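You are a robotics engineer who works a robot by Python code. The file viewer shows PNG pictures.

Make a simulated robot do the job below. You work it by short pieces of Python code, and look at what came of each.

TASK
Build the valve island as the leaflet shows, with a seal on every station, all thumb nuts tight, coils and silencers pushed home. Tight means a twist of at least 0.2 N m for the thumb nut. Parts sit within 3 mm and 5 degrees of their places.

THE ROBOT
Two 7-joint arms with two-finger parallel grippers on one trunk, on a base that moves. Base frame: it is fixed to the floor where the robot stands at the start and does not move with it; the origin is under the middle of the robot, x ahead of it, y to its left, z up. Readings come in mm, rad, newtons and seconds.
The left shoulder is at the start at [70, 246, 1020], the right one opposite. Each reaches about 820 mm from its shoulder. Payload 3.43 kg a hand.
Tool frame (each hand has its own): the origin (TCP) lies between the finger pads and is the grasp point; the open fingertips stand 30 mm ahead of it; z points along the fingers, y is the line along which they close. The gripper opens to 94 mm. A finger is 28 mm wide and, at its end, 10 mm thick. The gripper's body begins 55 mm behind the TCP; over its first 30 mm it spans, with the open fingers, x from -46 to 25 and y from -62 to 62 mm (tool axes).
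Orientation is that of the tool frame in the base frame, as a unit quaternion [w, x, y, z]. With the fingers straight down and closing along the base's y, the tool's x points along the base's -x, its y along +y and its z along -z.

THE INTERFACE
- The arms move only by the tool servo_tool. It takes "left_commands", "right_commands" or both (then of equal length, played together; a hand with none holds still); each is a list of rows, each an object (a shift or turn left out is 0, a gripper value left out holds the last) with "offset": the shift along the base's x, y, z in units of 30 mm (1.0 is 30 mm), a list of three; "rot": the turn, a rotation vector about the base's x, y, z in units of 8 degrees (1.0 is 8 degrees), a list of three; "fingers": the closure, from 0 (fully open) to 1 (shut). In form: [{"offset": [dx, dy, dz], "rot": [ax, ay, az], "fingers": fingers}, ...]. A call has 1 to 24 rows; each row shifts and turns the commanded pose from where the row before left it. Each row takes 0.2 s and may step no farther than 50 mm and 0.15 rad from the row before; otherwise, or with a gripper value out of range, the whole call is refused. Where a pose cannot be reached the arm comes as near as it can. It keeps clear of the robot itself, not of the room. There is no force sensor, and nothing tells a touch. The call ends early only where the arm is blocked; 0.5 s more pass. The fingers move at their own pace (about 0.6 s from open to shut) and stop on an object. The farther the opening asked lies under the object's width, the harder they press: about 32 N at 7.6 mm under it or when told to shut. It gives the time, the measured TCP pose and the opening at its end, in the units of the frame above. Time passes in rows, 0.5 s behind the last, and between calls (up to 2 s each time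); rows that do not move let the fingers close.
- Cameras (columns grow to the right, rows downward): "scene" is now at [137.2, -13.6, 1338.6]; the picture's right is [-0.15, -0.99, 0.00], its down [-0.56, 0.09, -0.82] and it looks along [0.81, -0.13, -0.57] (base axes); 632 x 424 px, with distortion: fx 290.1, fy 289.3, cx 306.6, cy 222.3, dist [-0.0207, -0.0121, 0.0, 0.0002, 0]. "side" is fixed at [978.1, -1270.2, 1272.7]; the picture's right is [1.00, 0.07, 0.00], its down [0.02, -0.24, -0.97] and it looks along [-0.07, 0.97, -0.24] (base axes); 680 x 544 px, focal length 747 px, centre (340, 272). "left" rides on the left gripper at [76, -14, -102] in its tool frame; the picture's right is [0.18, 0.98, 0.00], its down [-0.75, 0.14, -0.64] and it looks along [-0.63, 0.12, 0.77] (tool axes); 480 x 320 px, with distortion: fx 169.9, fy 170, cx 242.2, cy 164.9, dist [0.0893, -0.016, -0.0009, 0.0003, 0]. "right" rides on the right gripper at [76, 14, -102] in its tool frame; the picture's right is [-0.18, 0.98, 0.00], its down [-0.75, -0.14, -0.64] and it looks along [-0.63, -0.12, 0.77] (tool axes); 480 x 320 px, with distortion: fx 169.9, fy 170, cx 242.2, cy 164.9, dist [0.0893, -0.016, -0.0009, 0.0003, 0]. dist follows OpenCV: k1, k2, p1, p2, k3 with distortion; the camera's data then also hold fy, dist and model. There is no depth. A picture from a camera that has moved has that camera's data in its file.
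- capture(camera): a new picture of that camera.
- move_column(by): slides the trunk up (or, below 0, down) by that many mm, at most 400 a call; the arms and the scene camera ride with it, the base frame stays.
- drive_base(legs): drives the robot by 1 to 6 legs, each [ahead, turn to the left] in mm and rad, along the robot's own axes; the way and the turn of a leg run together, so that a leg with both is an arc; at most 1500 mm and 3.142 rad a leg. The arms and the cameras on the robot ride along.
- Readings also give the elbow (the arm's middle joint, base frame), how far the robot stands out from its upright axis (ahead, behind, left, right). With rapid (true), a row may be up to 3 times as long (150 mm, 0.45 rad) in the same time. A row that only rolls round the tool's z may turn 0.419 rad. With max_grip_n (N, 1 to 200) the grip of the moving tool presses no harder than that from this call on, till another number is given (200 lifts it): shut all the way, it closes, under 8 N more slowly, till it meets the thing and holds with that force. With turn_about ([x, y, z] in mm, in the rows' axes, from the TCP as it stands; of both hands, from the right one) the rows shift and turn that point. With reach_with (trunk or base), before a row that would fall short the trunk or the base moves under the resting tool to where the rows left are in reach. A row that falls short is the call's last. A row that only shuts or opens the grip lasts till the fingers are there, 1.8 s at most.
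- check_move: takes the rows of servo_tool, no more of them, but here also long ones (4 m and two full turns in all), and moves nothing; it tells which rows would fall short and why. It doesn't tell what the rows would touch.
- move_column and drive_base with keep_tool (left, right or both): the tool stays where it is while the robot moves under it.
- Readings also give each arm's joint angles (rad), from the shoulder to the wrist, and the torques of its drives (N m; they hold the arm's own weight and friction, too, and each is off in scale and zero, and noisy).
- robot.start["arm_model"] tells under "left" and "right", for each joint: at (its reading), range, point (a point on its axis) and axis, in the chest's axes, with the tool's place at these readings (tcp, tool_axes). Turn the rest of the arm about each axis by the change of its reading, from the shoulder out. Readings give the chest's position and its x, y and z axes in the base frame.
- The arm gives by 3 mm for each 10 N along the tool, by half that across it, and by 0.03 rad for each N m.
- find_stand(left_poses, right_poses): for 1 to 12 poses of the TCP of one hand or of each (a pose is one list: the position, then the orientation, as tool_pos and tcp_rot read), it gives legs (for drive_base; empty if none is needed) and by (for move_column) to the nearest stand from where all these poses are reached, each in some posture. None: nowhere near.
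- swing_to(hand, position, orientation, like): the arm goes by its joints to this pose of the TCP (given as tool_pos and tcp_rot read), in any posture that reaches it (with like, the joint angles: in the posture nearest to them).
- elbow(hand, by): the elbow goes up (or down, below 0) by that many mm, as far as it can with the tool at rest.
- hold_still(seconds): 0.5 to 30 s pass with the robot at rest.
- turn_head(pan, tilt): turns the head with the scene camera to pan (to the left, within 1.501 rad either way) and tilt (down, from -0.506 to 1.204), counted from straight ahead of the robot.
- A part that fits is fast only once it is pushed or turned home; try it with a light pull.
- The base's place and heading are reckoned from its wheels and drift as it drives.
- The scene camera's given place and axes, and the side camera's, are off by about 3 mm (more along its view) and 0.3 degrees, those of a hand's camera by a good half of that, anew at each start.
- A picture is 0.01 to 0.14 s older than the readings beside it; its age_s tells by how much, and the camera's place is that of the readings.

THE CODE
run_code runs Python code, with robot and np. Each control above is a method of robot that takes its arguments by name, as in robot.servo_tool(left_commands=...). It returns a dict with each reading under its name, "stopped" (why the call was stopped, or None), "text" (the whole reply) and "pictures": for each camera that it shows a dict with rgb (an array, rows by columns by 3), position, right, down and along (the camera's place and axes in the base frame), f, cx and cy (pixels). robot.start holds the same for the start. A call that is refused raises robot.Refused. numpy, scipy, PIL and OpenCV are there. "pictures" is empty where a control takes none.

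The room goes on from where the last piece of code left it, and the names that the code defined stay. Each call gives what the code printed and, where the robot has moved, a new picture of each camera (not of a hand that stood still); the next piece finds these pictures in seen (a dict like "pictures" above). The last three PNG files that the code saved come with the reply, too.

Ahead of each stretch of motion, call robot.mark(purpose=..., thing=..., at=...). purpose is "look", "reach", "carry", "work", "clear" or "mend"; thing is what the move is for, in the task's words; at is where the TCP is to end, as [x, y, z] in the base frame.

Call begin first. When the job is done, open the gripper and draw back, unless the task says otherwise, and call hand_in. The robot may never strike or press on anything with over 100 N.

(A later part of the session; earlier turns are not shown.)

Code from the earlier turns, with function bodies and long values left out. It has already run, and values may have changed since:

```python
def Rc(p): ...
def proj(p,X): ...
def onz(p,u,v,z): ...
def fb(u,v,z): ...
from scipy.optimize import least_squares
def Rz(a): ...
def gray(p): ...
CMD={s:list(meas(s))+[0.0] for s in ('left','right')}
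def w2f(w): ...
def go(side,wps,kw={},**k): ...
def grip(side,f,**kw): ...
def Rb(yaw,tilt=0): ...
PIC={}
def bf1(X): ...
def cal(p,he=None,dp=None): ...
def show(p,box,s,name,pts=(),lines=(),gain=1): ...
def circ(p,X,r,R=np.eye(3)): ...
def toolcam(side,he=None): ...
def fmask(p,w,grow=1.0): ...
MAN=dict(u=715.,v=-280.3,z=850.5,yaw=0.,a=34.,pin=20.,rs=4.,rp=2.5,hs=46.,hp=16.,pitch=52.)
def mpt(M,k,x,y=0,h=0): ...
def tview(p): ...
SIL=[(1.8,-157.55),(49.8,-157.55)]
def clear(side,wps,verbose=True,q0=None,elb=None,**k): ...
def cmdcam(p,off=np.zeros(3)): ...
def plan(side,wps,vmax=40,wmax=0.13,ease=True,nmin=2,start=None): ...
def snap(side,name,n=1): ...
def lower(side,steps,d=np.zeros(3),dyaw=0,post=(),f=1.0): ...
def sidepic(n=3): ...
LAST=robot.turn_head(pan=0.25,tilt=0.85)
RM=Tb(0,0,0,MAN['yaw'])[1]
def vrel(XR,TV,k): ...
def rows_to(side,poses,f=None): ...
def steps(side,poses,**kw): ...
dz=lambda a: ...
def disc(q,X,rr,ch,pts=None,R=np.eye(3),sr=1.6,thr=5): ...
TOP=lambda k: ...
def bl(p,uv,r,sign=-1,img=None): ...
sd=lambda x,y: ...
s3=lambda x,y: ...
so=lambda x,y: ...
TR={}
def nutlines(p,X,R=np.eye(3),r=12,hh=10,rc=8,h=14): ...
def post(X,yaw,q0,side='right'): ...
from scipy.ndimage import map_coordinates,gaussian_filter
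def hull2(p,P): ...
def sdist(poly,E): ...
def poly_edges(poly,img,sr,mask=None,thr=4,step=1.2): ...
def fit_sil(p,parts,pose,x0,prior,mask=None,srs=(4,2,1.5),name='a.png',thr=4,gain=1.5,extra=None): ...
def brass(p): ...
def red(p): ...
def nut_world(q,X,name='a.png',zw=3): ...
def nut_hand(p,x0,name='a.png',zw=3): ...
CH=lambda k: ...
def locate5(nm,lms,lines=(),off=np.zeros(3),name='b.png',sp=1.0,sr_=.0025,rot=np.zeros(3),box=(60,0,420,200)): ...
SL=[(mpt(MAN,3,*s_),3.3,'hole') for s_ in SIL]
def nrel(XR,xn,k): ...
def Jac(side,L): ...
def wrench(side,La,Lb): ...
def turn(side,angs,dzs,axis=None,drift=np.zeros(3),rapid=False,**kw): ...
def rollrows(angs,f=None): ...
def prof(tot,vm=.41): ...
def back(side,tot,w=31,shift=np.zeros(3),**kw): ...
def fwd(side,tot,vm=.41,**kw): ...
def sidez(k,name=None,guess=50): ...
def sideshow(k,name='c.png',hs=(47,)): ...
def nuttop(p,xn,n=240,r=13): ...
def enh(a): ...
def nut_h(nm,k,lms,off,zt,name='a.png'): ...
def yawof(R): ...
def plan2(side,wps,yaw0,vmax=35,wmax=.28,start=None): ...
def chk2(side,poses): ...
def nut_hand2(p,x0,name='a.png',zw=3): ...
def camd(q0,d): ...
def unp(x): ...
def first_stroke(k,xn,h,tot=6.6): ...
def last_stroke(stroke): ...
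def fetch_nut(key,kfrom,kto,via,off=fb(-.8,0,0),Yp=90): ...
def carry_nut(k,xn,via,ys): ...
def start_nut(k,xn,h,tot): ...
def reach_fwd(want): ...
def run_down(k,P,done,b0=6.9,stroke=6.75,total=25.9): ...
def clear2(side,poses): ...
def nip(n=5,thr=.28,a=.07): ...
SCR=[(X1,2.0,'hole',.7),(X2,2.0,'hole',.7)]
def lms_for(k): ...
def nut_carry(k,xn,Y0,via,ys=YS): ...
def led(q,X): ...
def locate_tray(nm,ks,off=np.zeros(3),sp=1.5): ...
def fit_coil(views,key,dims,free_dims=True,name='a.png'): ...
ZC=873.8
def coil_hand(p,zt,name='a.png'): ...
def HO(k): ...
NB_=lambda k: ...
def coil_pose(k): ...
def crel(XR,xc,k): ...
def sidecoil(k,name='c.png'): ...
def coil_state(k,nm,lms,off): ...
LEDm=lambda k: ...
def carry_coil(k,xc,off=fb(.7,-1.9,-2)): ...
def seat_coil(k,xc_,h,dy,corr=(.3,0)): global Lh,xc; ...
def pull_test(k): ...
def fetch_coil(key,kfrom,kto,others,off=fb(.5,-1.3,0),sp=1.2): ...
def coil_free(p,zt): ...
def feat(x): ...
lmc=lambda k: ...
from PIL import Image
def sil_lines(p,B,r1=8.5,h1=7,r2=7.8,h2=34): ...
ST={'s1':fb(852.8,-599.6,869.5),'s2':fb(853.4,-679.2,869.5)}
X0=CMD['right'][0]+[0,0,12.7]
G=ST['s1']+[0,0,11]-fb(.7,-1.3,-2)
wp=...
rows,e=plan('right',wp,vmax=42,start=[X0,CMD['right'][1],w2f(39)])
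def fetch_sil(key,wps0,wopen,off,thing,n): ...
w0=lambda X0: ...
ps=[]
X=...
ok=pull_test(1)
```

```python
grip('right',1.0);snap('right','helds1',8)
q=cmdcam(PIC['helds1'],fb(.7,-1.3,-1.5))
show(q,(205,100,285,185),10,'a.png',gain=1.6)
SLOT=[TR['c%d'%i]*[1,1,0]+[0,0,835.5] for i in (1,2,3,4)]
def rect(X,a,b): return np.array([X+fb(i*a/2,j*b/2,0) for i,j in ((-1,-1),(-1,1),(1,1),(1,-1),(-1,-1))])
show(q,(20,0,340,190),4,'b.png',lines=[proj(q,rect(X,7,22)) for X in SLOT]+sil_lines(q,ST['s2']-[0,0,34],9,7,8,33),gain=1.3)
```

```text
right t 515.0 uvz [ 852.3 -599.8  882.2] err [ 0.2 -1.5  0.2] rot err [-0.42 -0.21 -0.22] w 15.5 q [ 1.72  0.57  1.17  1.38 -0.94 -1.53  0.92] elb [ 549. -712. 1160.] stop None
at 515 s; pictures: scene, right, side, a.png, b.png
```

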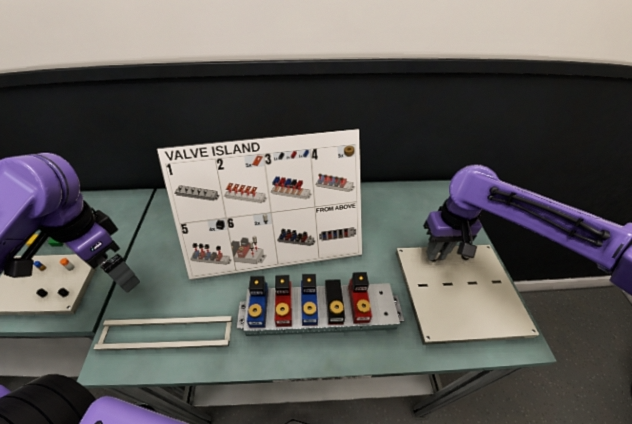

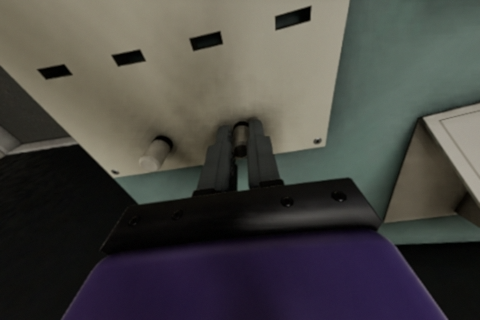

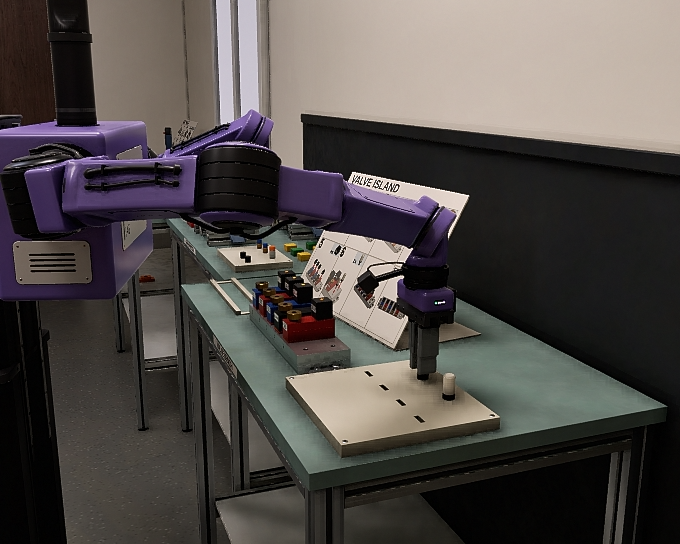

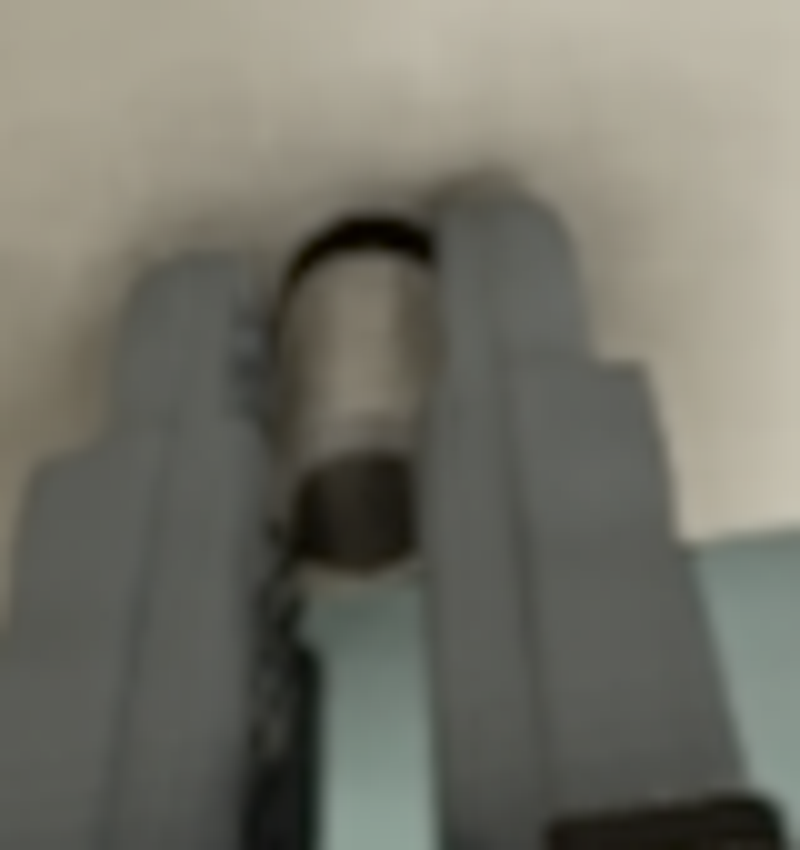

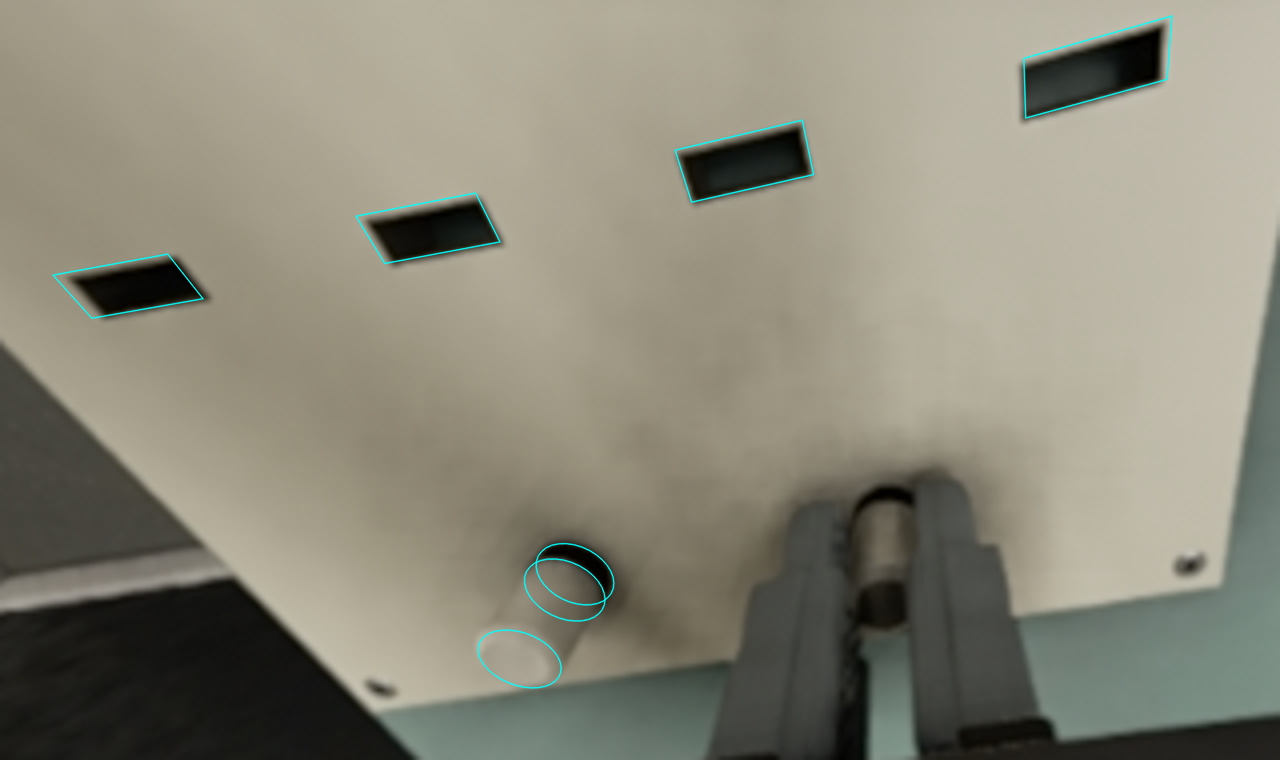

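```python
def locate_slots(nm,off,name='b.png',sp=1.5):
    p=PIC[nm];q0=cmdcam(p,off);x=np.r_[np.zeros(6),6.5,21];img=-gray(p);m=fmask(p,p['w'],0)
    Rt_=Rz(np.arctan2(*(SLOT[0]-SLOT[3])[[1,0]])-np.pi/2)
    rc=lambda X,a,b:np.array([X+Rt_@[i*a/2,j*b/2,0] for i,j in ((-1,-1),(-1,1),(1,1),(1,-1))])
    S_=[X for X in SLOT if (lambda u:(u[:,0].min()>4)&(u[:,0].max()<475)&(u[:,1].min()>2))(proj(q0,rc(X,7,22)))]
    for sr in (3,1.8):
        q=camd(q0,x[:6]);EE=[poly_edges(hull2(q,rc(X,x[6],x[7])),img,sr,m,4) for X in S_]
        f=lambda x:np.concatenate([sdist(hull2(camd(q0,x[:6]),rc(X,x[6],x[7])),E) for X,E in zip(S_,EE)]+[x[:3]/sp*.6,x[3:6]/.002*.6])
        s=least_squares(f,x,loss='soft_l1',f_scale=.3,x_scale='jac');x=s.x
    q=camd(q0,x[:6]);T=cal(toolcam('right'));Rt=Rc(q).T@Rc(T);Xt=q['position']-Rt@T['position']
    print(nm,len(S_),'true-cmd',bf1(Xt-p['cmd'][0]),np.degrees(x[3:6]).round(2),'slot',x[6:].round(2),'rms',np.std(s.fun).round(2))
    if name: show(q,(0,0,480,190),3,name,np.vstack(EE),[proj(q,np.vstack([rc(X,x[6],x[7])]*2)) for X in S_],1.3)
    return q,(Xt,Rt)
for nm in ['picks1','helds1']:
    q,XR=locate_slots(nm,fb(.7,-1.3,-1.5));print('collar bottom in tool',(XR[1].T@(ST['s1']-[0,0,34]-XR[0])).round(2))
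```

```text
picks1 4 true-cmd [ 0.8 -0.4  0.4] [-0.06 -0.03 -0.02] slot [ 6.75 21.69] rms 0.2
collar bottom in tool [ 0.14 -0.8  46.88]
helds1 4 true-cmd [ 0.2 -0.8  0.2] [-0.17 -0.03 -0.03] slot [ 6.73 21.69] rms 0.2
collar bottom in tool [-0.59 -0.36 46.73]
at 515 s; pictures: b.png
```

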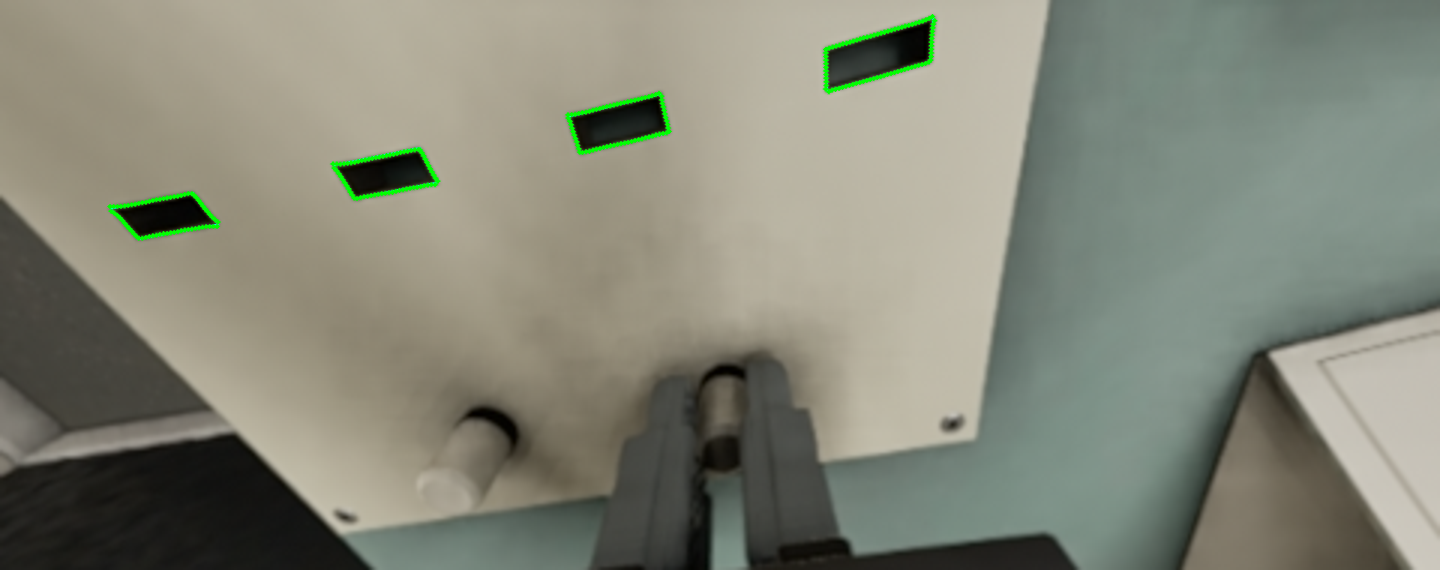

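```python
def arc_edges(T,C,r,angs,img,sr=1.8,thr=2,R=np.eye(3)):
    """edge points on a circle; img is bright inside"""
    g=gaussian_filter(img,.5);s=np.arange(-sr-2,sr+2.01,.25);out=[];c=proj(T,C)[0]
    for a in np.radians(angs):
        P_=lambda a:proj(T,C+r*(R@[np.cos(a),np.sin(a),0]))[0];x=P_(a);d=P_(a+.01)-x;nn=np.array([d[1],-d[0]])/np.linalg.norm(d)
        if nn@(x-c)<0: nn=-nn
        pr=map_coordinates(g,[x[1]+s*nn[1],x[0]+s*nn[0]],order=3,mode='nearest',prefilter=False);gr=-np.gradient(pr,.25);k=8+np.argmax(gr[8:-8])
        if gr[k]<thr or k in (8,len(s)-9): continue
        w=np.clip(gr[k-8:k+9]-.4*gr[k],0,None);out.append(x+nn*(w@s[k-8:k+9])/w.sum())
    return np.array(out).reshape(-1,2)
def planepts(T,E,z): return np.array([onz(T,u,v,z) for u,v in E])
def sil_hand(nm,zb,name='a.png',free=False,r1=9,rt=6,H=34,hc=7,A=(-60,25)):
    p=PIC[nm];T=tview(p);g=gray(p);c=np.array([0,0.]);ct=np.array([0,0.]);cc=np.array([0,0.])
    for sr in (2,1.3):
        E1=arc_edges(T,np.r_[c,zb],r1,np.arange(A[0],A[1],5),-g,sr);P1=planepts(T,E1,zb)[:,:2]
        E3=arc_edges(T,np.r_[cc,zb-hc],8,np.arange(A[0]+10,A[1],5),g,sr);P3=planepts(T,E3,zb-hc)[:,:2]
        E2=arc_edges(T,np.r_[ct,zb-H],rt,np.r_[np.arange(-70,30,8),np.arange(140,230,8)],-g,sr,1.5);P2=planepts(T,E2,zb-H)[:,:2]
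        fit=lambda P,c,r,w:least_squares(lambda x:np.r_[np.linalg.norm(P-x[:2],axis=1)-x[2],(x[2]-r)*w],np.r_[c,r],loss='soft_l1',f_scale=.2).x
        a=fit(P1,c,r1,.05 if free else 10);b=fit(P2,ct,rt,.05);d=fit(P3,cc,8,10);c=a[:2];ct=b[:2];cc=d[:2]
    print(nm,'collar bottom',a.round(2),'body foot',d.round(2),'top',b.round(2),len(E1),len(E3),len(E2))
    if name: show(T,(220,110,265,170),14,name,np.vstack([E1,E2,E3]),[circ(T,np.r_[c,zb],a[2]),circ(T,np.r_[ct,zb-H],b[2])],1.6)
    return c,cc,ct
sil_hand('picks1',46.9,'b.png',free=True,A=(-100,80));sil_hand('picks1',46.9,None);r_=sil_hand('helds1',46.7)
```

```text
picks1 collar bottom [-0.75 -0.98  9.54] body foot [ 0.12 -0.4   7.97] top [-0.64 -0.96  5.86] 32 34 13
picks1 collar bottom [-0.11 -0.86  9.  ] body foot [ 0.24 -0.37  8.  ] top [-0.64 -0.96  5.86] 17 15 13
helds1 collar bottom [-0.29  0.25  9.  ] body foot [-0.03  0.52  8.  ] top [-1.34 -0.83  6.08] 17 15 25
at 515 s; pictures: b.png, a.png
```

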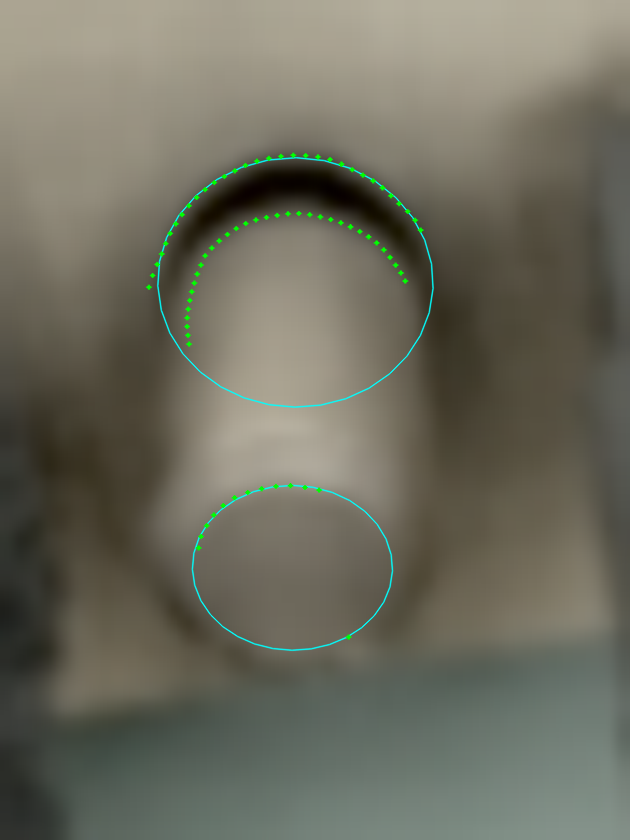

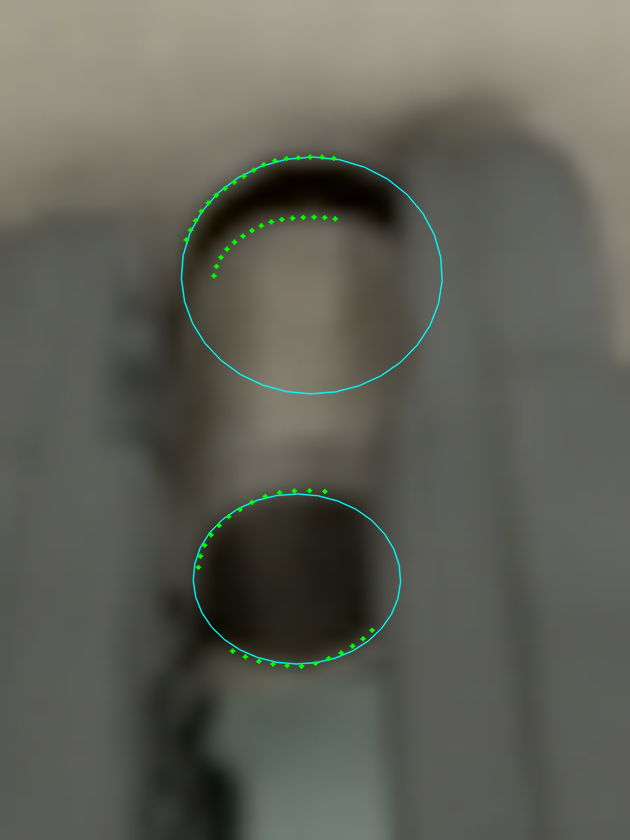

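```python
def carry_sil(i,xs,n,hov,off,via):
    Xh=mpt(MAN,3,*SIL[i]);Rt=Rb(0);Xt=Xh+[0,0,hov]-Rt@xs-off;G=CMD['right'][0].copy()
    wp=[(G+[0,0,16],None,None,9),(G+[0,0,42],None,None,22),(via,Rt,None),(Xt+fb(2,-14,12),None,None,26),(Xt,None,None,12)]
    rows,e=plan('right',wp,vmax=36);t=robot.check_move(right_commands=rows)['text'];print(len(rows),t);assert 'every' in t
    X=G.copy()
    for r in rows: X=X+30*np.array(r['offset']);print(bf1(X),end=' ')
    robot.mark(purpose='carry',thing='silencer %d to its hole in the manifold'%n,at=(Xt-[0,0,hov]).tolist())
    go('right',wp,vmax=36)
xs=np.array([-.5,.1,46.7])
carry_sil(1,xs,1,28,fb(.5,-1.6,-1.5),fb(806,-532,948))
snap('right','hovs1',8)
q_,XR=locate5('hovs1',[NB_(5),NB_(4),NB_(3),SL[0]],off=fb(.5,-1.6,-1.5),sp=1.5,box=(120,0,480,200))
def srel(XR,xs,i):
    h=RM.T@(XR[0]+XR[1]@xs-mpt(MAN,3,*SIL[i]));d=RM.T@XR[1]@np.diag([-1.,1,-1]);print('collar bottom rel. hole',h.round(2),'tilt',np.degrees(d[2,:2]).round(2));return h
h=srel(XR,xs,1);sil_hand('hovs1',46.7)
def sidesil(XR,xs,i,L=12,name='c.png'):
    D=sidepic(12);B=XR[0]+XR[1]@xs;Hh=mpt(MAN,3,*SIL[i]);c=proj(D,Hh)[0].astype(int)
    show(D,(c[0]-28,c[1]-42,c[0]+22,c[1]+12),17,name,gain=1.5,lines=[circ(D,B,9),circ(D,B-[0,0,L],3),circ(D,Hh,3.3),circ(D,mpt(MAN,3,*SIL[1-i]),3.3)]);return D
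D=sidesil(XR,xs,1)
```

```text
12 every row is in reach
[ 852.1 -598.3  883.9] [ 852.1 -598.3  893.5] [ 852.1 -598.3  911.2] [ 849.7 -595.   929.5] [ 829.7 -566.5  942.1] [ 807.  -533.4  948. ] [ 790.3 -509.3  946.8] [ 774.5 -486.5  943.4] [ 764.  -468.1  938.8] [ 761.3 -456.4  933.3] [ 760.5 -450.8  927.6] [ 760.4 -449.1  925. ] right t 517.8 uvz [ 759.9 -450.3  924.4] err [-0.6 -1.2 -0.6] rot err [-0.31 -0.19 -0.22] w 15.4 q [ 1.9   0.5   1.17  1.85 -0.91 -1.52  1.41] elb [ 556. -696. 1208.] stop None
hovs1 true-cmd [ 1.1 -2.1 -2.3] rot [-0.11  0.01 -0.11] res px [[0.3, -0.1], [-0.1, 0.1], [-0.2, 0.0]]
collar bottom rel. hole [ 0.63 -0.64 27.19] tilt [-0.01 -0.11]
hovs1 collar bottom [0.67 1.43 9.  ] body foot [0.07 0.22 8.  ] top [-1.2  -0.82  6.06] 15 15 25
at 518 s; pictures: scene, right, side, b.png, a.png, c.png
```

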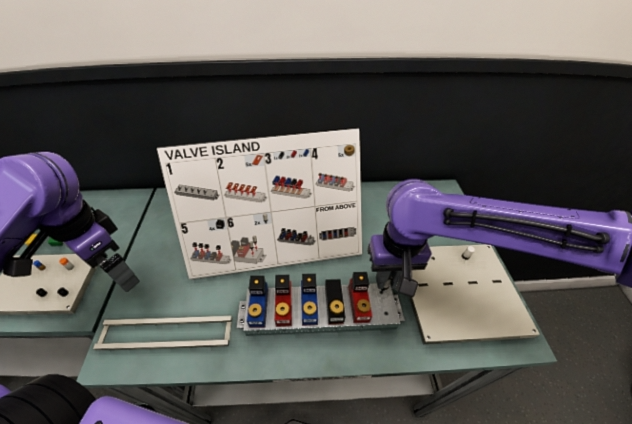

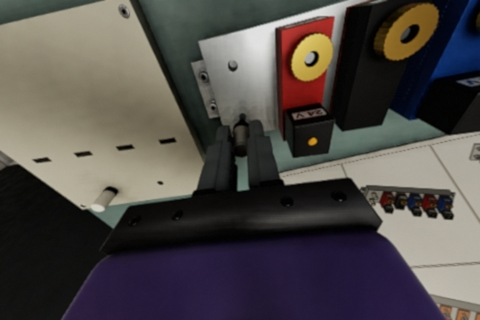

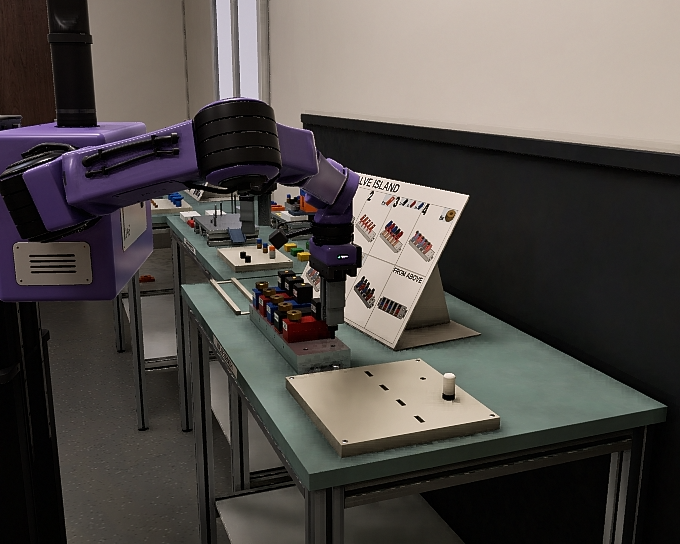

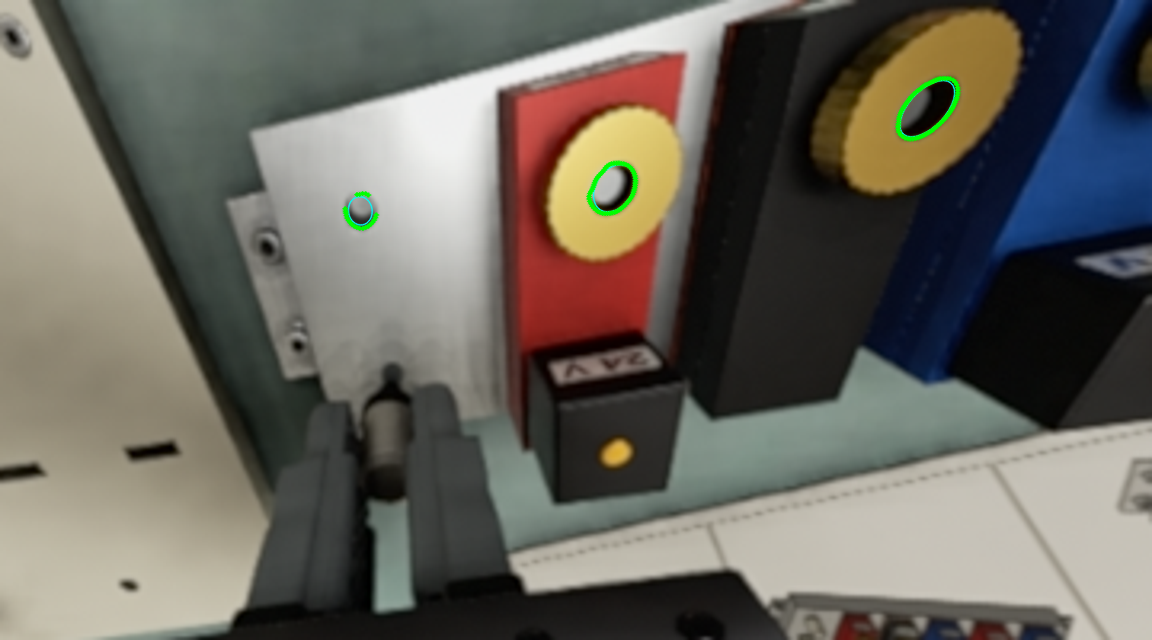

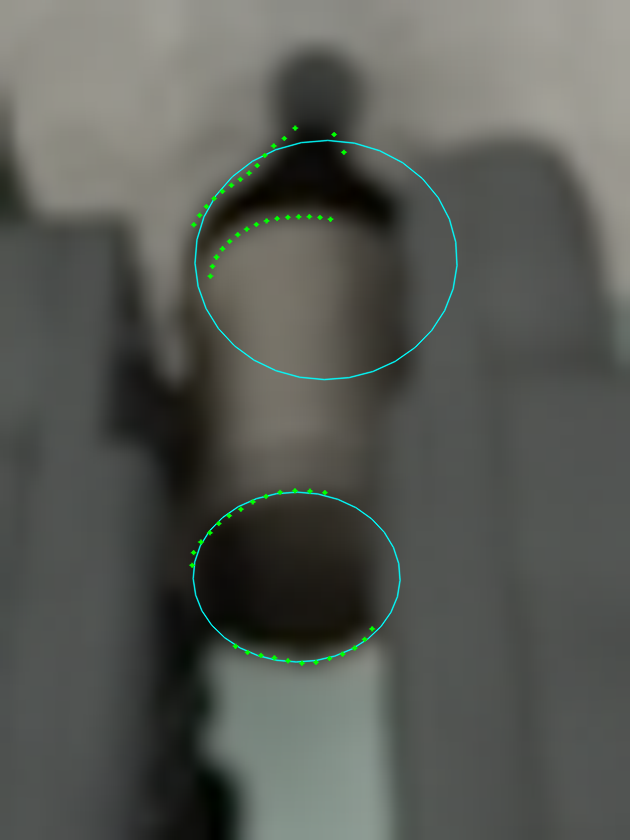

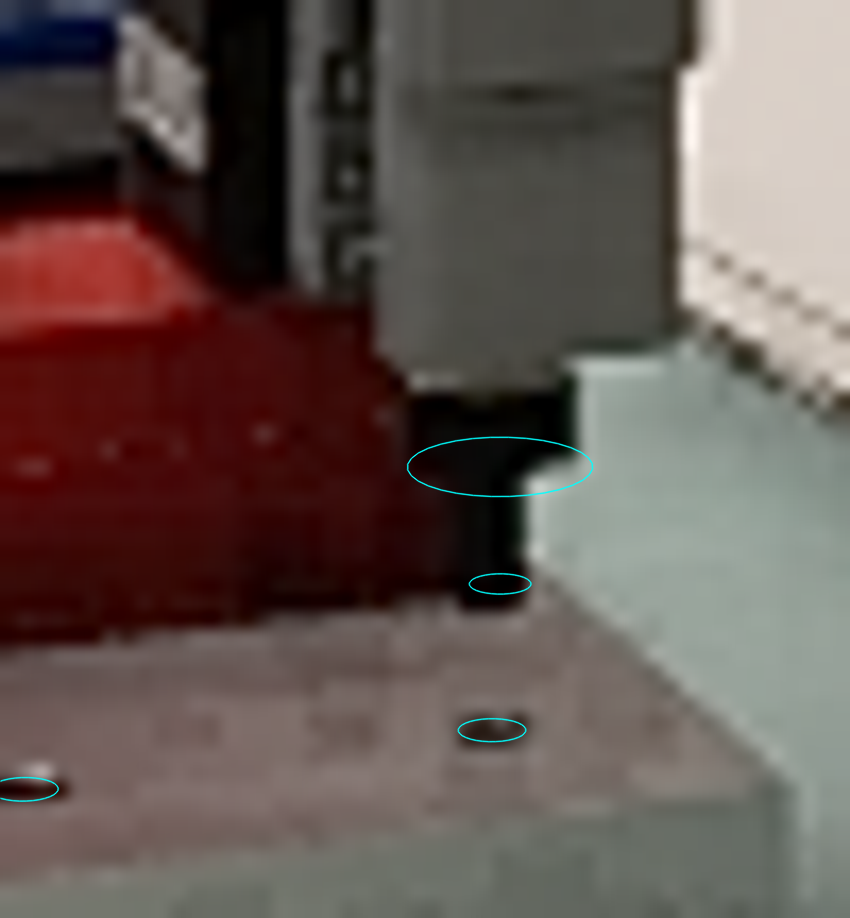

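```python
p=PIC['hovs1'];T=tview(p);g=gray(p)
Hh=mpt(MAN,3,*SIL[1]);Ht=XR[1].T@(Hh-XR[0]);print('hole in tool (model)',Ht.round(2))
E=arc_edges(T,Ht,3.3,np.arange(-100,100,10),-g,1.5);P=planepts(T,E,Ht[2])[:,:2]
a=least_squares(lambda x:np.linalg.norm(P-x[:2],axis=1)-x[2],np.r_[Ht[:2],3.3]).x;print('hole seen',a.round(2))
Image.fromarray(np.clip(np.log(g[108:132,230:256]+6)/np.log(160)*420-190,0,255).astype(np.uint8)).resize((26*30,24*30),Image.BICUBIC).save('a.png')
np.set_printoptions(linewidth=200)
print(g[111:128,236:250].round(0).astype(int))
print('tip front rows for L=12,13,14',[proj(T,[3,0,46.7+L])[0].round(2) for L in (12,13,14)],'collar',proj(T,[8.5,0,46.7]).round(2))
c=proj(D,Hh)[0];print(c,proj(D,Hh+[0,0,15]),proj(D,Hh+[0,0,20]),proj(D,Hh+[0,0,30]));ci=c.astype(int)
print(ci[0]-8,ci[1]-21);print(gray(D)[ci[1]-21:ci[1]+4,ci[0]-8:ci[0]+9].round(0).astype(int))
print(red(D)[ci[1]-21:ci[1]-5,ci[0]-8:ci[0]+9].round(0).astype(int))
```

```text
hole in tool (model) [ 0.12  0.79 73.89]
hole seen [0.72 0.82 3.66]
[[104 105 102  98  97  98  98  96  94  92  94  94  93  96]
 [100 102 100  95  93  92  92  91  92  93  91  89  90  95]
 [ 98  99  95  88  76  62  55  58  71  87  89  88  91  95]
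 [ 97  96  90  73  49  32  27  31  44  65  81  86  88  90]
 [ 91  86  79  55  31  24  25  26  29  46  68  79  83  86]
 [ 84  80  72  47  26  22  22  22  26  39  61  74  79  84]
 [ 82  81  73  45  23  18  18  19  23  38  61  76  80  83]
 [ 79  80  73  47  22  13  12  14  22  41  65  75  78  83]
 [ 71  74  70  47  19   4   3   7  21  45  65  67  67  73]
 [ 72  70  59  34   9   2   1   2  15  41  60  64  61  60]
 [ 76  64  41  16   2   2   2   1   7  30  53  61  58  50]
 [ 63  42  18   3   2   2   2   1   2  11  29  44  53  47]
 [ 33  14   1   1   1   1   1   1   1   1   4  19  34  41]
 [  7   1   1   2   5   6   6   2   1   1   0   3  19  35]
 [  3  13  24  30  34  34  32  25  15   8   3   2  17  35]
 [ 26  42  54  61  64  61  57  47  36  25  16  11  21  37]
 [ 53  66  68  69  70  66  60  52  41  31  27  21  25  38]]
tip front rows for L=12,13,14 [array([240.92, 120.79]), array([240.92, 120.34]), array([240.93, 119.9 ])] collar [[239.75 121.13]]
[332.443 345.451] [[332.433 336.881]] [[332.43  334.013]] [[332.423 328.26 ]]
324 324
[[ 10   7   7  35  41  41  41  39  40  34  38  31  25  69 142 154 148]
 [ 10  10   7   4  73  56  56  37  31  29  30  33  22   9 121 131 126]
 [ 11  10   9   7   2   1   1   6   9   2   2   0   0   9 130 125 122]
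 [ 10   9  22  12   1   0   0   0   0   0   1   1   0  10 128 122 118]
 [ 10   8   8  12   1   2   2   2   2   2   2   1   0   9 127 125 120]
 [ 10   8   7   9   2   2   2   2   2   2   0   0   0  11 124 129 123]
 [  9   8   8   8   2   1   2   2   2   1   0  19  69  89 141 129 127]
 [ 11  10   8   6   7   8   3   3   2   0  18 159 151 135 130 126 127]
 [ 11  11   8   6   7   7   4   1   1   0  12 142 138 125 125 127 129]
 [ 10   9   6   5   5   5   4   1   2   0  11 139 132 125 124 125 127]
 [  8   8   6   6   6   6   5   2   2   0   9 129 132 123 125 126 129]
 [  8   8   5   5   6   7   4   2   2   0  17 158 122 113 131 130 133]
 [  5   5   4   4   4   6   2   1   2   0   1  81 121 120 132 129 130]
 [  3   6   3   3   2   3   1   0   1   0   1  73  66 106 123 120 124]
 [  2   8   4  15  29  27  37   1   1   1  17  87  78  67 105 130 118]
 [ 57  56  59  48  64  58  76  60  62  68  85  70  67  64  66  95 128]
 [ 60  60  54  72  69  66  64  68  67  72  73  68  70  63  77  72  79]
 [ 53  54  53  67  67  55  55  57  59  60  63  66  68  66  70  69  69]
 [ 47  47  45  53  55  57  69  67  66  65  65  62  63  76  71  72  73]
 [ 66  66  61  72  71  74  67  67  68  68  67  74  74  76  69  71  72]
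 [ 69  69  67  75  75  77  70  74  76  74  71  82  76  79  68  72  74]
 [ 57  54  69  79  76  80  62  30  16  47  18  62  77  78  65  70  70]
 [ 59  54  68  80  77  80  68  16  15  16  37  71  77  76  76  69  69]
 [ 71  70  81  78  81  85  73  73  77  77  72  88  78  74  76  75  73]
 [ 86  86  83  83  86  80  65  62  70  69  68  80  77  78  71  69  69]]
[[ 26  21  18  42  45  44  44  42  42  37  41  34  27  69 139 150 143]
 [ 27  26  20  10  78  59  59  41  34  32  34  36  24   8 117 125 120]
 [ 29  28  24  16   6   2   2   9  12   4   4   0   0   7 126 119 116]
 [ 28  26  36  21   2   1   1   0   0   1   1   1   0   8 124 117 112]
 [ 27  24  22  20   3   3   3   2   2   2   2   1   0   6 123 119 114]
 [ 26  23  20  18   5   3   2   2   2   2   0   0   0   8 119 123 117]
 [ 24  22  20  18   7   4   3   2   2   0   0  17  66  85 136 124 121]
 [ 28  26  22  17  16  14   7   4   2   0  16 155 146 129 124 120 121]
 [ 28  27  22  18  17  15   8   3   2   0  10 138 133 119 119 121 123]
 [ 25  24  18  15  14  12   8   2   2   0   9 135 126 119 118 119 121]
 [ 22  21  17  15  14  13   9   2   2   0   7 125 127 117 118 120 122]
 [ 19  19  14  14  14  13   7   2   2   0  17 156 119 108 125 124 126]
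 [ 14  13  13  12  12  12   6   2   3   0   2  84 121 117 127 123 124]
 [ 10  14  10   8   7   9   3   0   2   0   4  79  70 106 120 115 118]
 [  6  15  12  22  36  34  42   4   3   3  23  94  85  71 106 128 113]
 [ 64  64  68  56  72  65  83  67  69  75  93  78  75  71  71  97 127]]
at 518 s; pictures: a.png
```

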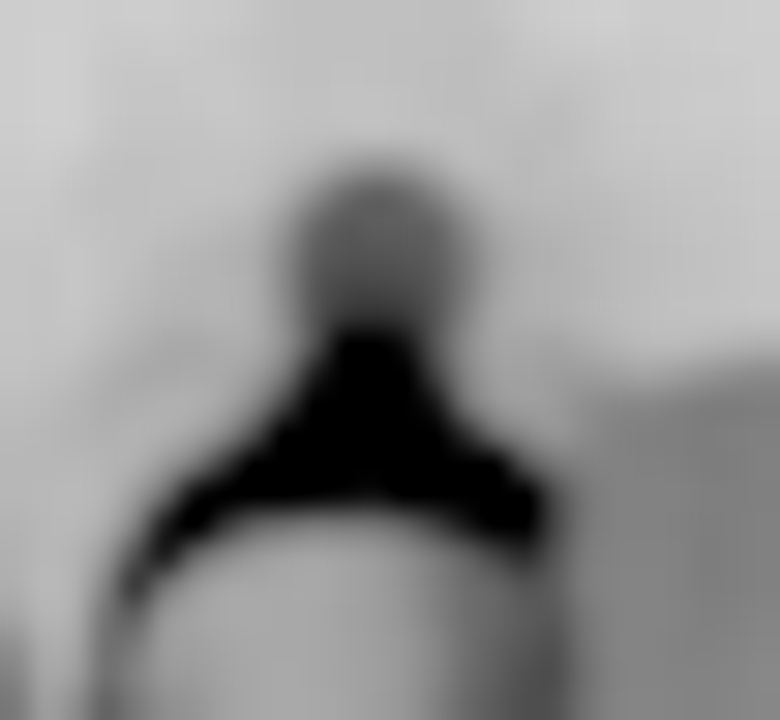

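```python
xs=np.array([.45,.4,46.7]);Lh=LAST
lower('right',list(np.array([.15,.35,.3,.2])*19.5),d=fb(.2,.25,0))
snap('right','ins1',6)
LM5=[NB_(5),NB_(4),SL[0]]
q_,XR=locate5('ins1',LM5,off=fb(1.1,-2.1,0),sp=1.5,box=(120,0,480,200));h=srel(XR,xs,1);print(wrench('right',Lh,LAST))
sil_hand('ins1',46.7);D=sidesil(XR,xs,1,13.8)
```

```text
right t 519.0 uvz [ 761.2 -448.7  907. ] err [0.6 0.1 1.5] rot err [-0.26 -0.41 -0.1 ] w 15.4 q [ 1.88  0.49  1.15  1.85 -0.96 -1.48  1.41] elb [ 557. -696. 1199.] stop None
ins1 true-cmd [ 1.4 -1.9 -1.2] rot [-0.14 -0.05 -0.04] res px [[0.3, -0.2], [-0.1, 0.1], [-0.2, 0.2]]
collar bottom rel. hole [0.22 0.12 8.76] tilt [ 0.05 -0.14]
[-1.5   0.7  -4.6   0.04]
ins1 collar bottom [0.09 0.59 9.  ] body foot [0.02 0.24 8.  ] top [-1.17 -0.97  6.03] 17 15 25
at 519 s; pictures: scene, right, side, b.png, a.png, c.png
```

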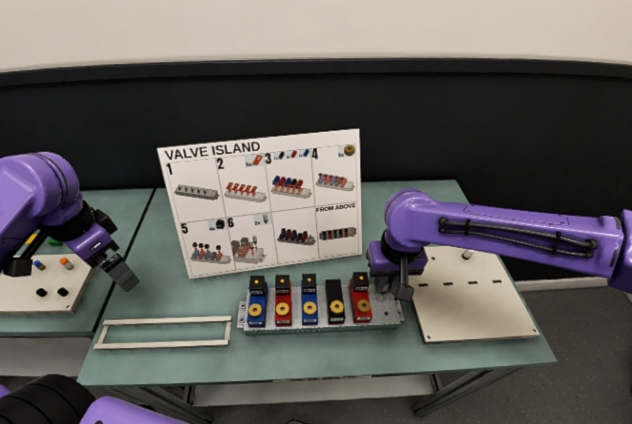

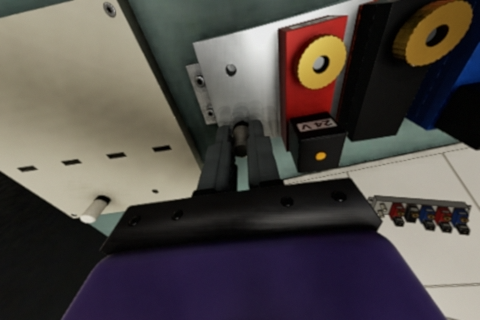

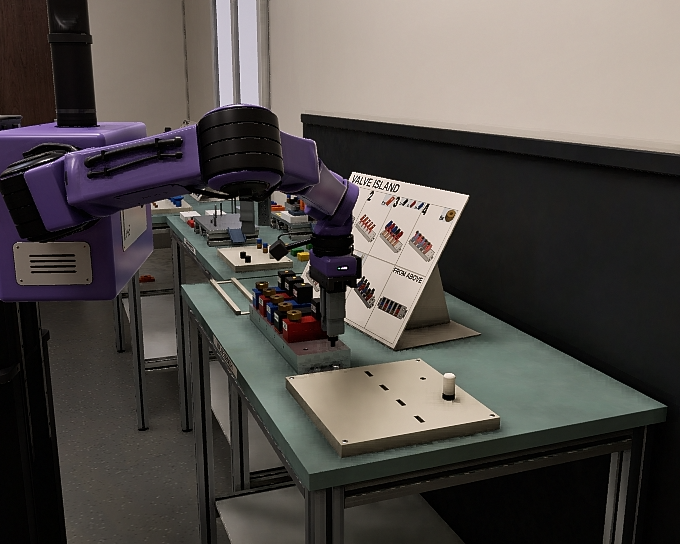

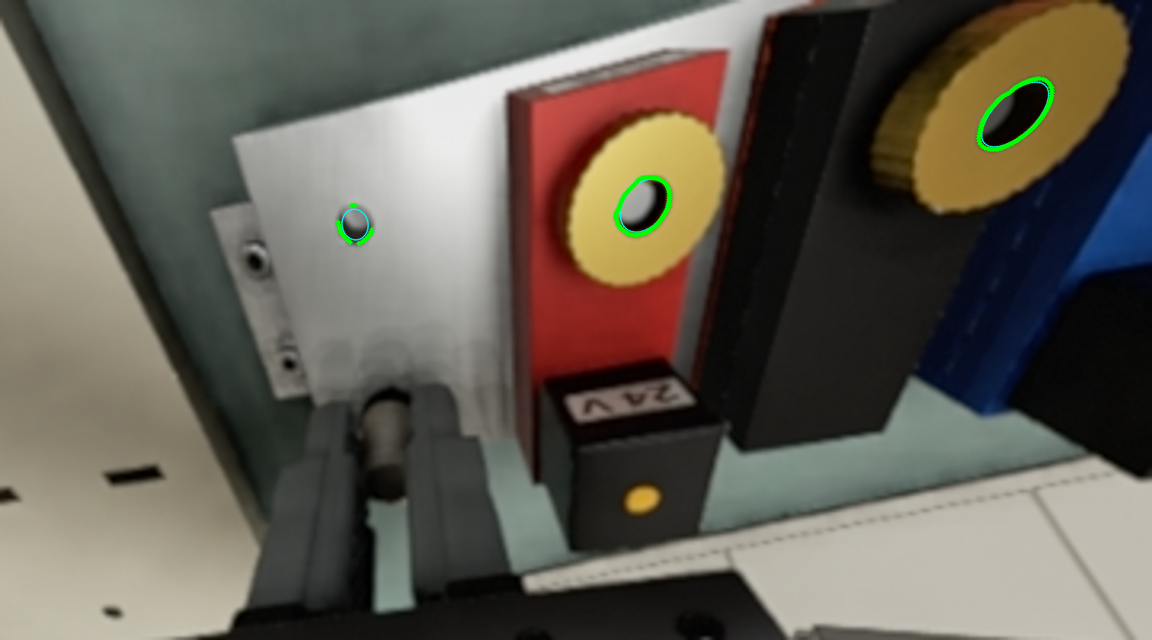

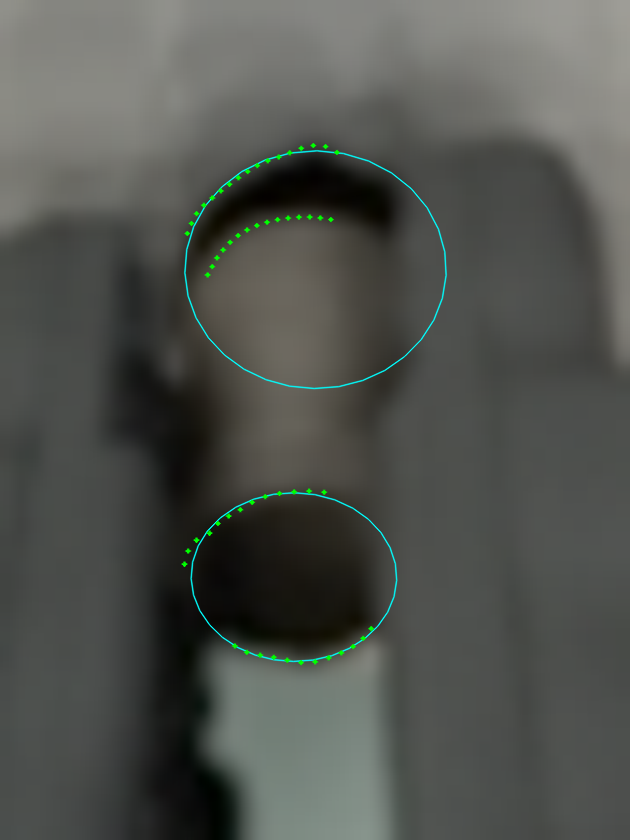

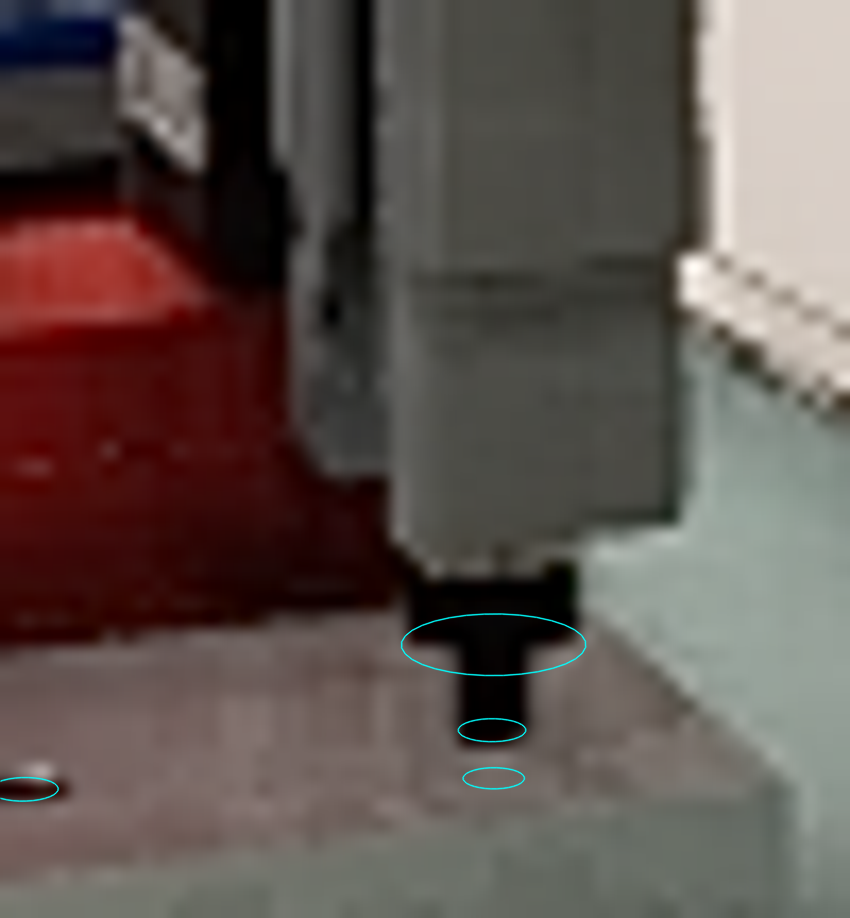

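```python
robot.mark(purpose='work',thing='push silencer 1 home',at=(CMD['right'][0]-[0,0,10.5]).tolist())
lower('right',list(np.array([.22,.3,.25,.15,.08])*18.6))
snap('right','homes1',6)
q_,XR=locate5('homes1',LM5,off=fb(1.1,-2.1,7),sp=2,box=(120,0,480,200));h=srel(XR,xs,1);print(LAST['right_joint torques'],wrench('right',Lh,LAST))
sil_hand('homes1',46.7);D=sidesil(XR,xs,1,13.8)
```

```text
right t 520.3 uvz [ 761.7 -448.8  895.8] err [1.1 0.1 8.9] rot err [-0.43 -0.68 -0.33] w 15.4 q [ 1.85  0.48  1.15  1.84 -0.99 -1.47  1.41] elb [ 561. -695. 1193.] stop None
homes1 true-cmd [ 1.3 -1.5  6.6] rot [-0.22 -0.11  0.02] res px [[0.3, -0.2], [-0.1, 0.0], [-0.3, 0.3]]
collar bottom rel. hole [ 0.11  0.42 -2.01] tilt [ 0.11 -0.22]
[6.1, -2.18, 1.63, 0.38, 0.35, 0.67, -0.03] [  0.     3.9  -20.3   -0.01]
homes1 collar bottom [-0.14  0.1   9.  ] body foot [-0.3   0.26  8.  ] top [-1.16 -1.    6.  ] 17 15 25
at 520 s; pictures: scene, right, side, b.png, a.png, c.png
```

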